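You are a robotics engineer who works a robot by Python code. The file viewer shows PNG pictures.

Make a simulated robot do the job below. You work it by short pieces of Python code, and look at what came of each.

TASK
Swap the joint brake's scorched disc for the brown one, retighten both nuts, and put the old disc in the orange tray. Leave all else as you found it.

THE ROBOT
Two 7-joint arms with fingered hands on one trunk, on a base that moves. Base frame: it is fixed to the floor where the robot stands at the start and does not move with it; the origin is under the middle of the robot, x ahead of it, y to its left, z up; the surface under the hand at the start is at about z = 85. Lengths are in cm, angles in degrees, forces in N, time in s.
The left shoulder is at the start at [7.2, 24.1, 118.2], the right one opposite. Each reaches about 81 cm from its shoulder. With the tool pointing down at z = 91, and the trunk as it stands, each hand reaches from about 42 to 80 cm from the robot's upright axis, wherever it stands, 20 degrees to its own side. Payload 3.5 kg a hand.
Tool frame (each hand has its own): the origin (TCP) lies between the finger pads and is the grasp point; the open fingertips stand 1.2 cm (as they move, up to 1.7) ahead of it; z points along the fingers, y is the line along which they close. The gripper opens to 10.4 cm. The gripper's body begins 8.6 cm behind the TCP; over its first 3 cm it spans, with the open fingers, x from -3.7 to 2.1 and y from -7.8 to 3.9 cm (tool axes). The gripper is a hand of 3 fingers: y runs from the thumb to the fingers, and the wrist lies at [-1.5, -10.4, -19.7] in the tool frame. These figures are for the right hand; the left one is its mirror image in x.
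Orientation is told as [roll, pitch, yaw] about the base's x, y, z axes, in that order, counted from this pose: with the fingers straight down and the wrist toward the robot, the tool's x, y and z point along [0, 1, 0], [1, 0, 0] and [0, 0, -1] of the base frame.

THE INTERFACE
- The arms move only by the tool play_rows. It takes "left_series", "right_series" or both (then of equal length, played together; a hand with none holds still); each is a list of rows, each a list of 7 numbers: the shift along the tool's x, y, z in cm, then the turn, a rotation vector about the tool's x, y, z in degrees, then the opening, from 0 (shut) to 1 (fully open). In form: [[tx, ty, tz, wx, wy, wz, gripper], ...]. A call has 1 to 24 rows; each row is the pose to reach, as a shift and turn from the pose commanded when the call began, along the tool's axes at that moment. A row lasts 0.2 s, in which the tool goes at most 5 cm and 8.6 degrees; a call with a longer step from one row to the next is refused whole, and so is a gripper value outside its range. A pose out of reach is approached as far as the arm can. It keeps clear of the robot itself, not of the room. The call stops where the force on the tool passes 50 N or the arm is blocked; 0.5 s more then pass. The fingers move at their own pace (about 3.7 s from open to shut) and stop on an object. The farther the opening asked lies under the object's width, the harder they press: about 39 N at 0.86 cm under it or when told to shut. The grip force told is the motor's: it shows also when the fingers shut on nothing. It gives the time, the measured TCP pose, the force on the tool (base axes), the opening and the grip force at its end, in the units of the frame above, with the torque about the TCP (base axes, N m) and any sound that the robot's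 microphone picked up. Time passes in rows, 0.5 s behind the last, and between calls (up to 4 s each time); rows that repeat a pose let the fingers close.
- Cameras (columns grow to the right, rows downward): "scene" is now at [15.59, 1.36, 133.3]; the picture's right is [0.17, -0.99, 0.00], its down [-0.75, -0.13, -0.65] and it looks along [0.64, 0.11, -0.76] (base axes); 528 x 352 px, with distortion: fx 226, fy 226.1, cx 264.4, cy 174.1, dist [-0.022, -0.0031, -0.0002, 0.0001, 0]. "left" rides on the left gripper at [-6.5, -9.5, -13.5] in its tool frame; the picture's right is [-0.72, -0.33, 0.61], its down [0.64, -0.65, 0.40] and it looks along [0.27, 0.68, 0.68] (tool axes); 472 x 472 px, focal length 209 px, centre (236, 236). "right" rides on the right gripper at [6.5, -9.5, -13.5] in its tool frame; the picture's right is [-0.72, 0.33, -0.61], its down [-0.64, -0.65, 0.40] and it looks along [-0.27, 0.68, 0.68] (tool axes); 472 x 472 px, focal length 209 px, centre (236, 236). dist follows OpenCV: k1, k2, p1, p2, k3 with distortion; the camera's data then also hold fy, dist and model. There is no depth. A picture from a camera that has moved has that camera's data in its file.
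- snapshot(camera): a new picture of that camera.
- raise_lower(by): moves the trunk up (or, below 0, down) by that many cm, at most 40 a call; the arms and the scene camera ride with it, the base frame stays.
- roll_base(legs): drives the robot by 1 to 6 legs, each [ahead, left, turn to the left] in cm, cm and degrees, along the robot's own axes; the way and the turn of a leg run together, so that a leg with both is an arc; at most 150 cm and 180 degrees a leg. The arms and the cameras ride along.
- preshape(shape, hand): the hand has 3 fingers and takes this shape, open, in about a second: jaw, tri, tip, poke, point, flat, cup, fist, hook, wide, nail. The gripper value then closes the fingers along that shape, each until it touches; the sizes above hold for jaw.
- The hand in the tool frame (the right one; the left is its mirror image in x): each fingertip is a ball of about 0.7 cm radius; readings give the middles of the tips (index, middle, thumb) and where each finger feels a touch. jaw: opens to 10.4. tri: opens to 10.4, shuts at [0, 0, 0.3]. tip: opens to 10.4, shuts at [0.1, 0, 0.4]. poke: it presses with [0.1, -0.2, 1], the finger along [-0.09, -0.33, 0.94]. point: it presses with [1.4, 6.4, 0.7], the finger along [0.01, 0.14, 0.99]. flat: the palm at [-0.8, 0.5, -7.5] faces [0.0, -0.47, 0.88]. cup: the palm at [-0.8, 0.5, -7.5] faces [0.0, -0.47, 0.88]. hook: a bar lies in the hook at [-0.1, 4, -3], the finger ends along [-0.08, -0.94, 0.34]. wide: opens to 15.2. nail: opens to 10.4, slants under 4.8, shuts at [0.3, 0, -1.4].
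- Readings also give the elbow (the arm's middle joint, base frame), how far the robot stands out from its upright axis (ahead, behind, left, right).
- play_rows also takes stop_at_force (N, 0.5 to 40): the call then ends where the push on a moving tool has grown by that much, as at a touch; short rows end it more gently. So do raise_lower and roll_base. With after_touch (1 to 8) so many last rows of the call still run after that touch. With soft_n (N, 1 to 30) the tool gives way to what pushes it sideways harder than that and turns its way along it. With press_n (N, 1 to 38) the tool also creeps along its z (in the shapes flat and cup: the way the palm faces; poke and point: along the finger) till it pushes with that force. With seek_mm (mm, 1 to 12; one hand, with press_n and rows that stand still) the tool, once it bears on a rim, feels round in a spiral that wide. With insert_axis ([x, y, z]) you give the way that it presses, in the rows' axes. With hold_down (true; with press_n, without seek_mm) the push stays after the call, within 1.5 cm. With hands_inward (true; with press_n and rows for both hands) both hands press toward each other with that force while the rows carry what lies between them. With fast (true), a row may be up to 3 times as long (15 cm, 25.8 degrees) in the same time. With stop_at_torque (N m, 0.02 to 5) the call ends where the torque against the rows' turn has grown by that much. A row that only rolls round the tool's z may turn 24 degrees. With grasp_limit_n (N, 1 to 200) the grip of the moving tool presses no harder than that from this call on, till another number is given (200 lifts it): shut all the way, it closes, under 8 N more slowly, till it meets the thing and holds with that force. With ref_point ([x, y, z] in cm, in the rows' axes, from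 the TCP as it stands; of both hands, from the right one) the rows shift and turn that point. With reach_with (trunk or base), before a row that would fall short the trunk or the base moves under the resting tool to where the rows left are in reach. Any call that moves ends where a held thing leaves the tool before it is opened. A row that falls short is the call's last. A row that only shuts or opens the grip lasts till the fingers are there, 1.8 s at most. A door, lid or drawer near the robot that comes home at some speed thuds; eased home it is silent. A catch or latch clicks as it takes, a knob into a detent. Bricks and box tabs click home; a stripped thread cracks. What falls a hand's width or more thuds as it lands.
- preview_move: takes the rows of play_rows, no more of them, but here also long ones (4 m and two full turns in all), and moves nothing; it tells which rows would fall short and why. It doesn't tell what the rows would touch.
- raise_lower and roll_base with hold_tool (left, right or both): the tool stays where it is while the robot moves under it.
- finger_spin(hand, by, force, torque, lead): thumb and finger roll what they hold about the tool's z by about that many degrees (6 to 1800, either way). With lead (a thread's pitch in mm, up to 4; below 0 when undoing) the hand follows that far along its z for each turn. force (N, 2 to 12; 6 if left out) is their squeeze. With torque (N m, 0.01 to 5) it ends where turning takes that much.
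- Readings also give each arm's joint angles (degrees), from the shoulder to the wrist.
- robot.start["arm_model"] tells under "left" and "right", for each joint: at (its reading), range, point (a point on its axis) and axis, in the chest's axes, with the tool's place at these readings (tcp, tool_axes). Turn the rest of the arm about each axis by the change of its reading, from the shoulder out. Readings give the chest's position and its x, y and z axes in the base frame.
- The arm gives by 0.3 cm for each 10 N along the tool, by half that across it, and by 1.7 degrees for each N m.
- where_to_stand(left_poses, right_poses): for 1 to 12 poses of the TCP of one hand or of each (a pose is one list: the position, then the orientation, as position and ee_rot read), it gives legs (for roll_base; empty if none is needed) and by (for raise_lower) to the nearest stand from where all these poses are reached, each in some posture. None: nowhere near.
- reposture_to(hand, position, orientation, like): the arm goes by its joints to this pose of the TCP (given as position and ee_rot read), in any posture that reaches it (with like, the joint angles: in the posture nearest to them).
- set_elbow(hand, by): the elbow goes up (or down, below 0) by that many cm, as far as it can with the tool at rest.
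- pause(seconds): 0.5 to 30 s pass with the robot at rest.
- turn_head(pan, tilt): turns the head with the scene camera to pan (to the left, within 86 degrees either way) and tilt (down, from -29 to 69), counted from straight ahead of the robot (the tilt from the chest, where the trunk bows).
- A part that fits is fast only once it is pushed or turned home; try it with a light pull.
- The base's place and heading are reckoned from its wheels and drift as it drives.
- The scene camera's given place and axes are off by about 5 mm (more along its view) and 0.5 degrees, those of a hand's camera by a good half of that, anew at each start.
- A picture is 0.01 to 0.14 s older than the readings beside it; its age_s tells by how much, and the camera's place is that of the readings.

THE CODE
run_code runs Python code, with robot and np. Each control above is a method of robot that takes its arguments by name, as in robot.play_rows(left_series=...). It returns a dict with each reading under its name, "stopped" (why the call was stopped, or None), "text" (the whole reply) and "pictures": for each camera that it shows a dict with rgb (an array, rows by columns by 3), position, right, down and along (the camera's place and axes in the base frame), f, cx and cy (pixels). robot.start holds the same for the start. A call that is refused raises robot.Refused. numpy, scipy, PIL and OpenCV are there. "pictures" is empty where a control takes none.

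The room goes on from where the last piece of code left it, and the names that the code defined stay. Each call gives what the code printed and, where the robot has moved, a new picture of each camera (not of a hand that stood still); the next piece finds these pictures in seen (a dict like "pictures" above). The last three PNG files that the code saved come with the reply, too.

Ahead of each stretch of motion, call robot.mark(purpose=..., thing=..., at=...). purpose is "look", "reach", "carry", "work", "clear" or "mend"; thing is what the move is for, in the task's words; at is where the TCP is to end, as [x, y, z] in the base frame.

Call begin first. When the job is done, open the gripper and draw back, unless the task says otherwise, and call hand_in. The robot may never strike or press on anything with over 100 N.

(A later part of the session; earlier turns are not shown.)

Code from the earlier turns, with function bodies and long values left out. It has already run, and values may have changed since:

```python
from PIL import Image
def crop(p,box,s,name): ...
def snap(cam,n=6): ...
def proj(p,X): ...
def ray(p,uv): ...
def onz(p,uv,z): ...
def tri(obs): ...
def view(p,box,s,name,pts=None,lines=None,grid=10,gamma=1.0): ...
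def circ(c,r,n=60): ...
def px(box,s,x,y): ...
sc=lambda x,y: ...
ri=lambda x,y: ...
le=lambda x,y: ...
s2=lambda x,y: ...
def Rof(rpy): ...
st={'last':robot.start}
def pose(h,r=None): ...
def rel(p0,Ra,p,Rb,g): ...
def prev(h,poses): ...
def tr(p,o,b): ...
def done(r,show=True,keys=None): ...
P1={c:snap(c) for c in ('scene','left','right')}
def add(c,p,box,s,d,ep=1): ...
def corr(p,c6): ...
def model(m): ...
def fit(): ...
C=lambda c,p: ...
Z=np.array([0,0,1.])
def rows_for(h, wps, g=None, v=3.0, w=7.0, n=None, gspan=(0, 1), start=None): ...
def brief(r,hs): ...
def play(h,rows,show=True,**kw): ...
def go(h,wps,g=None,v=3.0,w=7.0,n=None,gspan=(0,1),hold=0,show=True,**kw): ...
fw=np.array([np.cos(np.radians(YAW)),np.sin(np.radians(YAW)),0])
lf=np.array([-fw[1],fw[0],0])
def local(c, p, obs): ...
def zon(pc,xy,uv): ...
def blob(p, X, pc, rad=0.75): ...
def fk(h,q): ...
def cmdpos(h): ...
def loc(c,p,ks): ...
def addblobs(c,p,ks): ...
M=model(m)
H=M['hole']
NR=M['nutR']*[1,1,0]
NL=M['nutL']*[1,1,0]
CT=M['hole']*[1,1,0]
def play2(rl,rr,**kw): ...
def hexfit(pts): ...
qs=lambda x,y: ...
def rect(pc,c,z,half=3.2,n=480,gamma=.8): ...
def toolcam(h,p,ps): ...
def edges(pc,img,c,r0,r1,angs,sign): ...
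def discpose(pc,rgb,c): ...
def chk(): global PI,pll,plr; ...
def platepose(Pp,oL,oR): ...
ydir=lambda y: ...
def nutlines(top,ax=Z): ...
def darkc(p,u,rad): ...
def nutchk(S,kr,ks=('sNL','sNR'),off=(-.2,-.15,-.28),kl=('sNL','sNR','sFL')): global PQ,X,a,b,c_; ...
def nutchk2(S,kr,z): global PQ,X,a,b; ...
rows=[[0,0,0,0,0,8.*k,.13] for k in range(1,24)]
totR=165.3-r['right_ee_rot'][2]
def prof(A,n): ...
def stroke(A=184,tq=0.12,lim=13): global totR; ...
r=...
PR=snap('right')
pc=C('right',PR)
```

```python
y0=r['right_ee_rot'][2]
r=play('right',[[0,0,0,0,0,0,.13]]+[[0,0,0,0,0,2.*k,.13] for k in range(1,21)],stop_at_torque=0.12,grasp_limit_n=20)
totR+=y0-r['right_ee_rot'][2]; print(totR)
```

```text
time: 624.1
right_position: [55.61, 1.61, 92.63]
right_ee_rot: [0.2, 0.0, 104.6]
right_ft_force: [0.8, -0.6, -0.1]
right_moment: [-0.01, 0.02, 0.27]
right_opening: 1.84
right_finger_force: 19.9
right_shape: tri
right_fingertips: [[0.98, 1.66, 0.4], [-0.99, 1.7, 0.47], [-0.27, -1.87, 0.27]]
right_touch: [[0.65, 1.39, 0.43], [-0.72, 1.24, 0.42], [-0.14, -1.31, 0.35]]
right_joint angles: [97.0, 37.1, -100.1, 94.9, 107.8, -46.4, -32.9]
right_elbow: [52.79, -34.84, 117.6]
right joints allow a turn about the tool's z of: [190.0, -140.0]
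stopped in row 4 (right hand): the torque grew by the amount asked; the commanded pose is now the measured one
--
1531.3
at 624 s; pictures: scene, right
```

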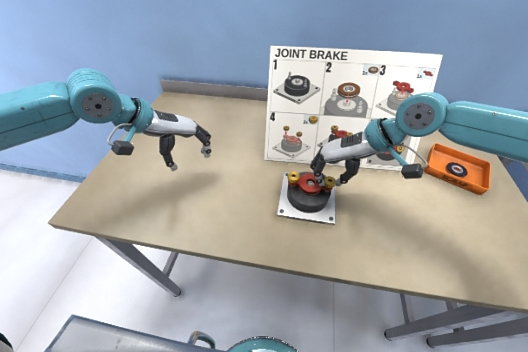

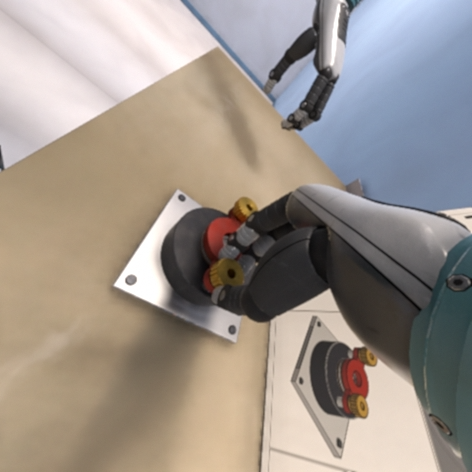

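```python
END=CT-21*lf-4*fw+100*Z
robot.mark(purpose='clear',thing='right nut',at=list(END))
r=play('right',[[0,0,0,0,0,0,.38]]*2,show=False)
p0,Ra=pose('right')
r=go('right',[(p0+3*Z,[0,0,102]),(p0+5.5*Z-5*lf,[0,0,88]),(END,[0,0,60])],g=1.0,gspan=(.2,.85),n=16)
PZ={c:snap(c) for c in('right','left','scene')}
a=loc('right',PZ['right'],['sNL','sNR','sFR']); b=loc('left',PZ['left'],['sNL','sNR','sFL']); c_=loc('scene',PZ['scene'],['sNL','sNR'])
for S_,n in ((NL,'L'),(NR,'R')):
    print(n,[zon(q,S_,darkc(q,proj(q,S_+92.88*Z)[0],rad)) for q,rad in((a,4),(b,3.5),(c_,3))])
c1=loc('scene',P1['scene'],['sNL','sNR'])
print('before',[zon(c1,S_,darkc(c1,proj(c1,S_+92.88*Z)[0],3)) for S_ in (NL,NR)])
u=proj(a,H)[0].astype(int); view(a,(u[0]-70,u[1]-55,u[0]+50,u[1]+75),8,'a.png',gamma=.7)
u=proj(b,H)[0].astype(int); view(b,(u[0]-45,u[1]-50,u[0]+75,u[1]+80),8,'b.png',gamma=.7)
Image.fromarray(np.vstack([P1['scene']['rgb'],PZ['scene']['rgb']]).astype(np.uint8)).resize((924,1232),Image.LANCZOS).save('c.png')
```

```text
time: 629.4
right_position: [58.03, -15.19, 99.99]
right_ee_rot: [0.2, -0.2, 60.3]
right_ft_force: [0.2, 0.0, -0.5]
right_moment: [0.01, 0.0, 0.0]
right_opening: 10.1
right_finger_force: 0.1
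right_shape: tri
right_fingertips: [[0.82, 5.67, 0.33], [-0.93, 5.77, 0.44], [-0.04, -5.95, 0.11]]
right_joint angles: [114.8, 72.3, -106.6, 125.1, 82.4, -50.9, 19.3]
right_elbow: [44.17, -51.51, 120.97]
right joints allow a turn about the tool's z of: [140.0, -190.0]
--
[array([0.23, 0.47]), array([0.21, 0.56]), array([0.1 , 0.45])]
local [-0.01 -0.04 -0.01  0.04 -0.01  0.01] 0.4
[array([ 1.3, -0. ]), array([1.15, 0.03]), array([1.1 , 0.01])]
local [-0.09  0.01  0.    0.02 -0.09 -0.04] 1.7
[array([0.09, 0.03]), array([0.02, 0.04])]
local [-0.   -0.   -0.    0.01 -0.01 -0.  ] 0.0
L [(np.float64(92.87), array([-0.1, -0. ])), (np.float64(92.84), array([-0.1,  0.1])), (np.float64(92.89), array([-0., -0.]))]
R [(np.float64(92.9), array([-0.2, -0.2])), (np.float64(92.85), array([-0.2,  0.1])), (np.float64(92.88), array([0., 0.]))]
[array([0.12, 0.18]), array([0.34, 0.04])]
local [-0.01 -0.01  0.01  0.02 -0.03  0.02] 0.4
before [(np.float64(92.91), array([0.1, 0. ])), (np.float64(92.85), array([0.1, 0. ]))]
at 629 s; pictures: scene, right, a.png, b.png, c.png
```

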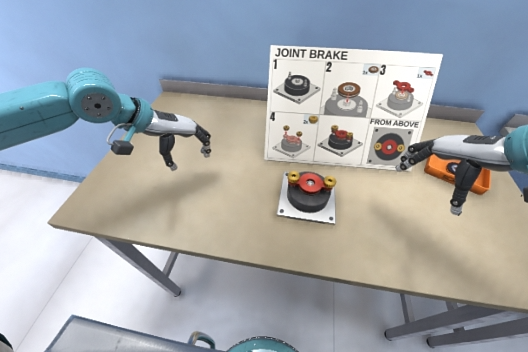

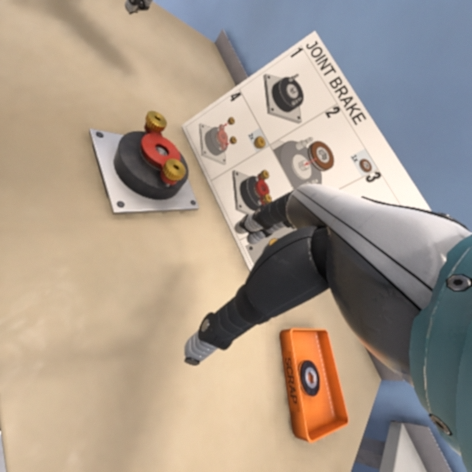

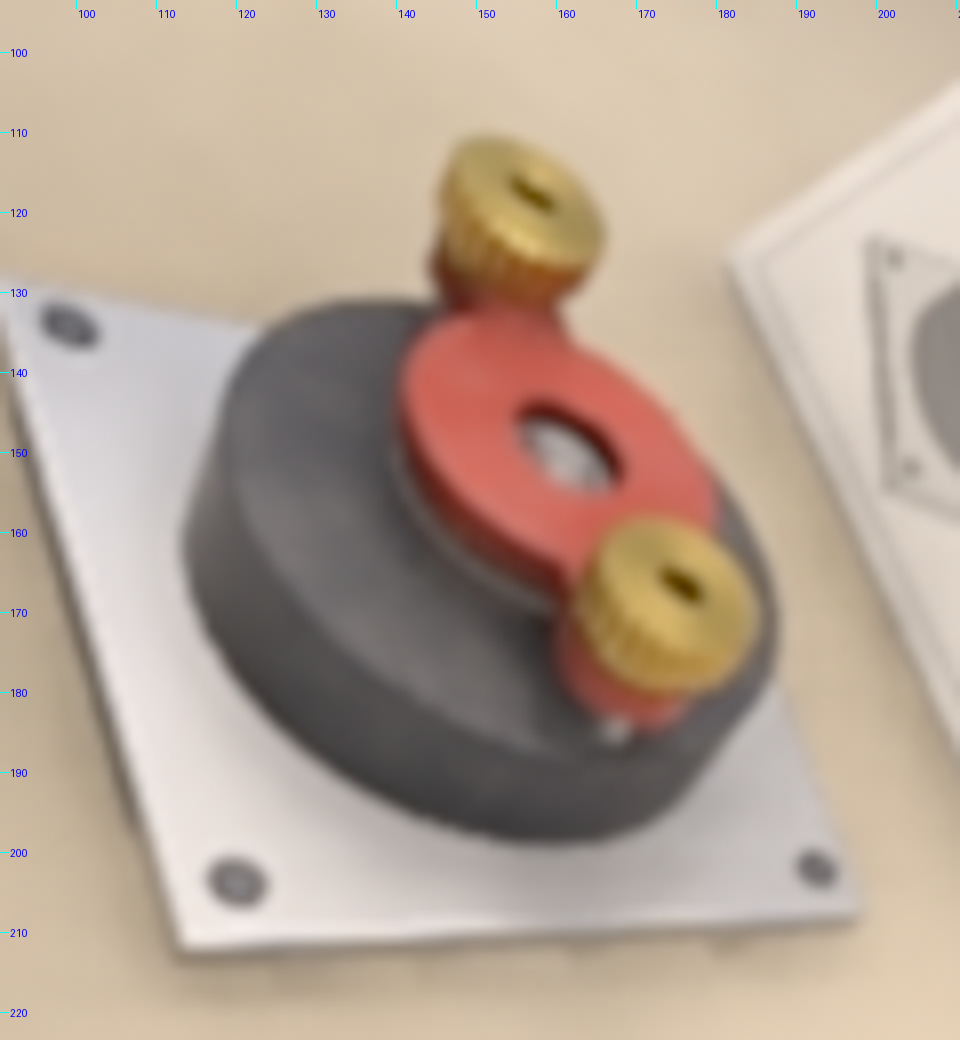

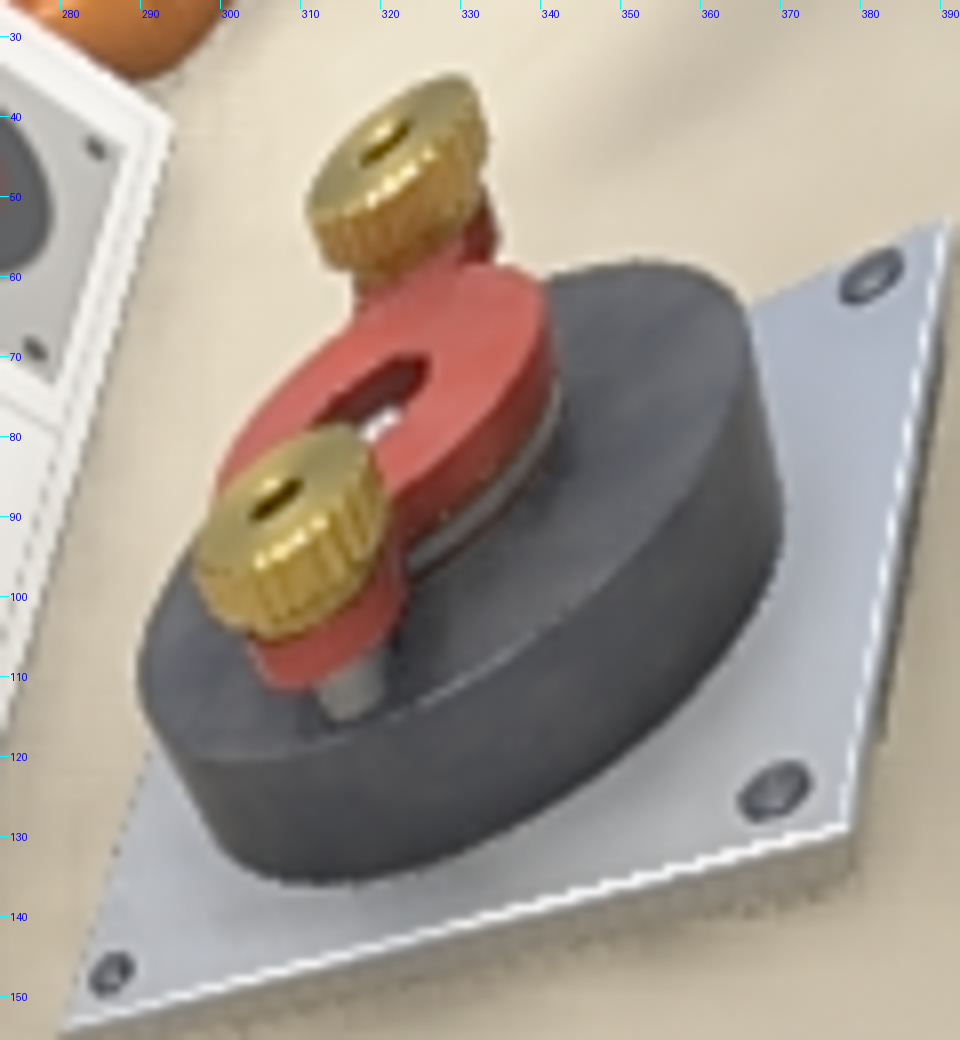

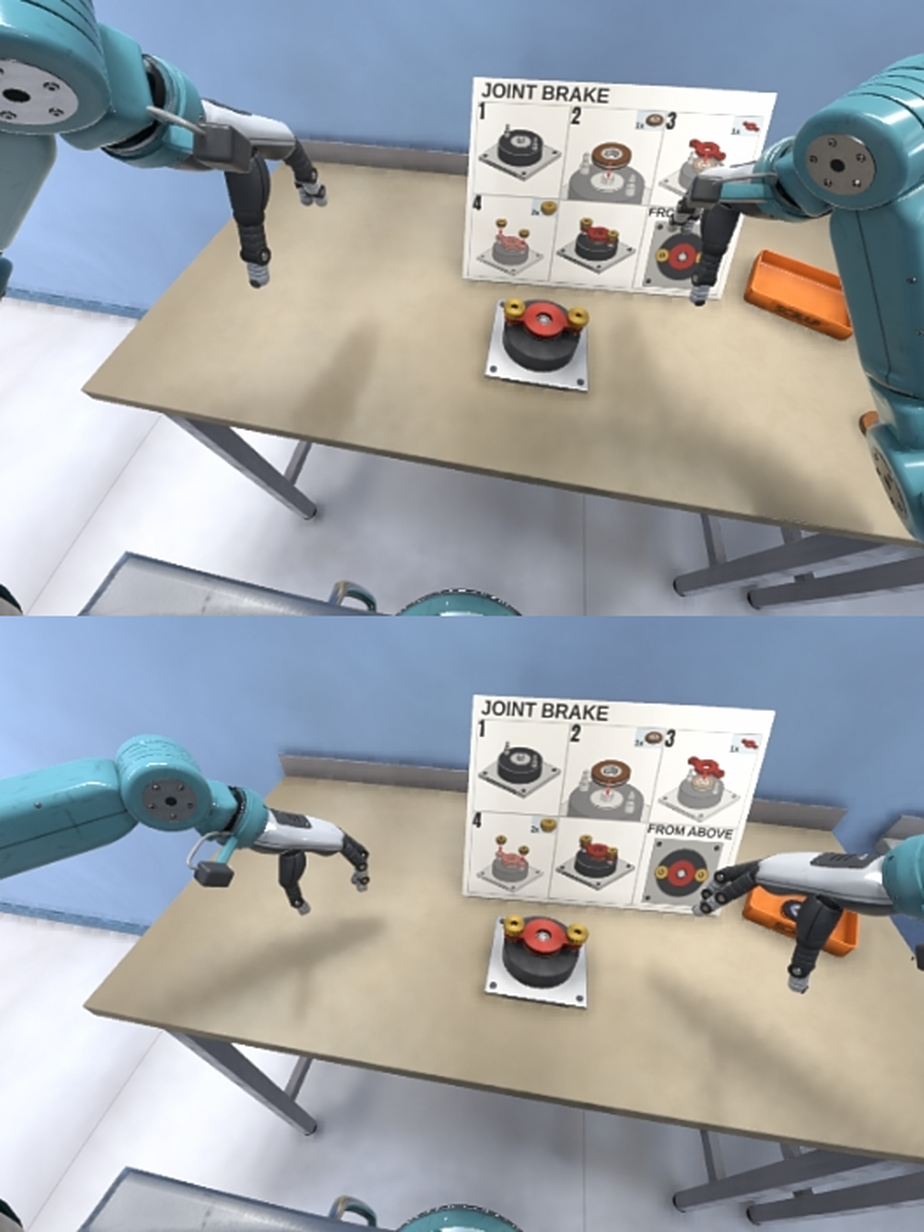

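Request:
hand_in()

```text
Handed in.
```

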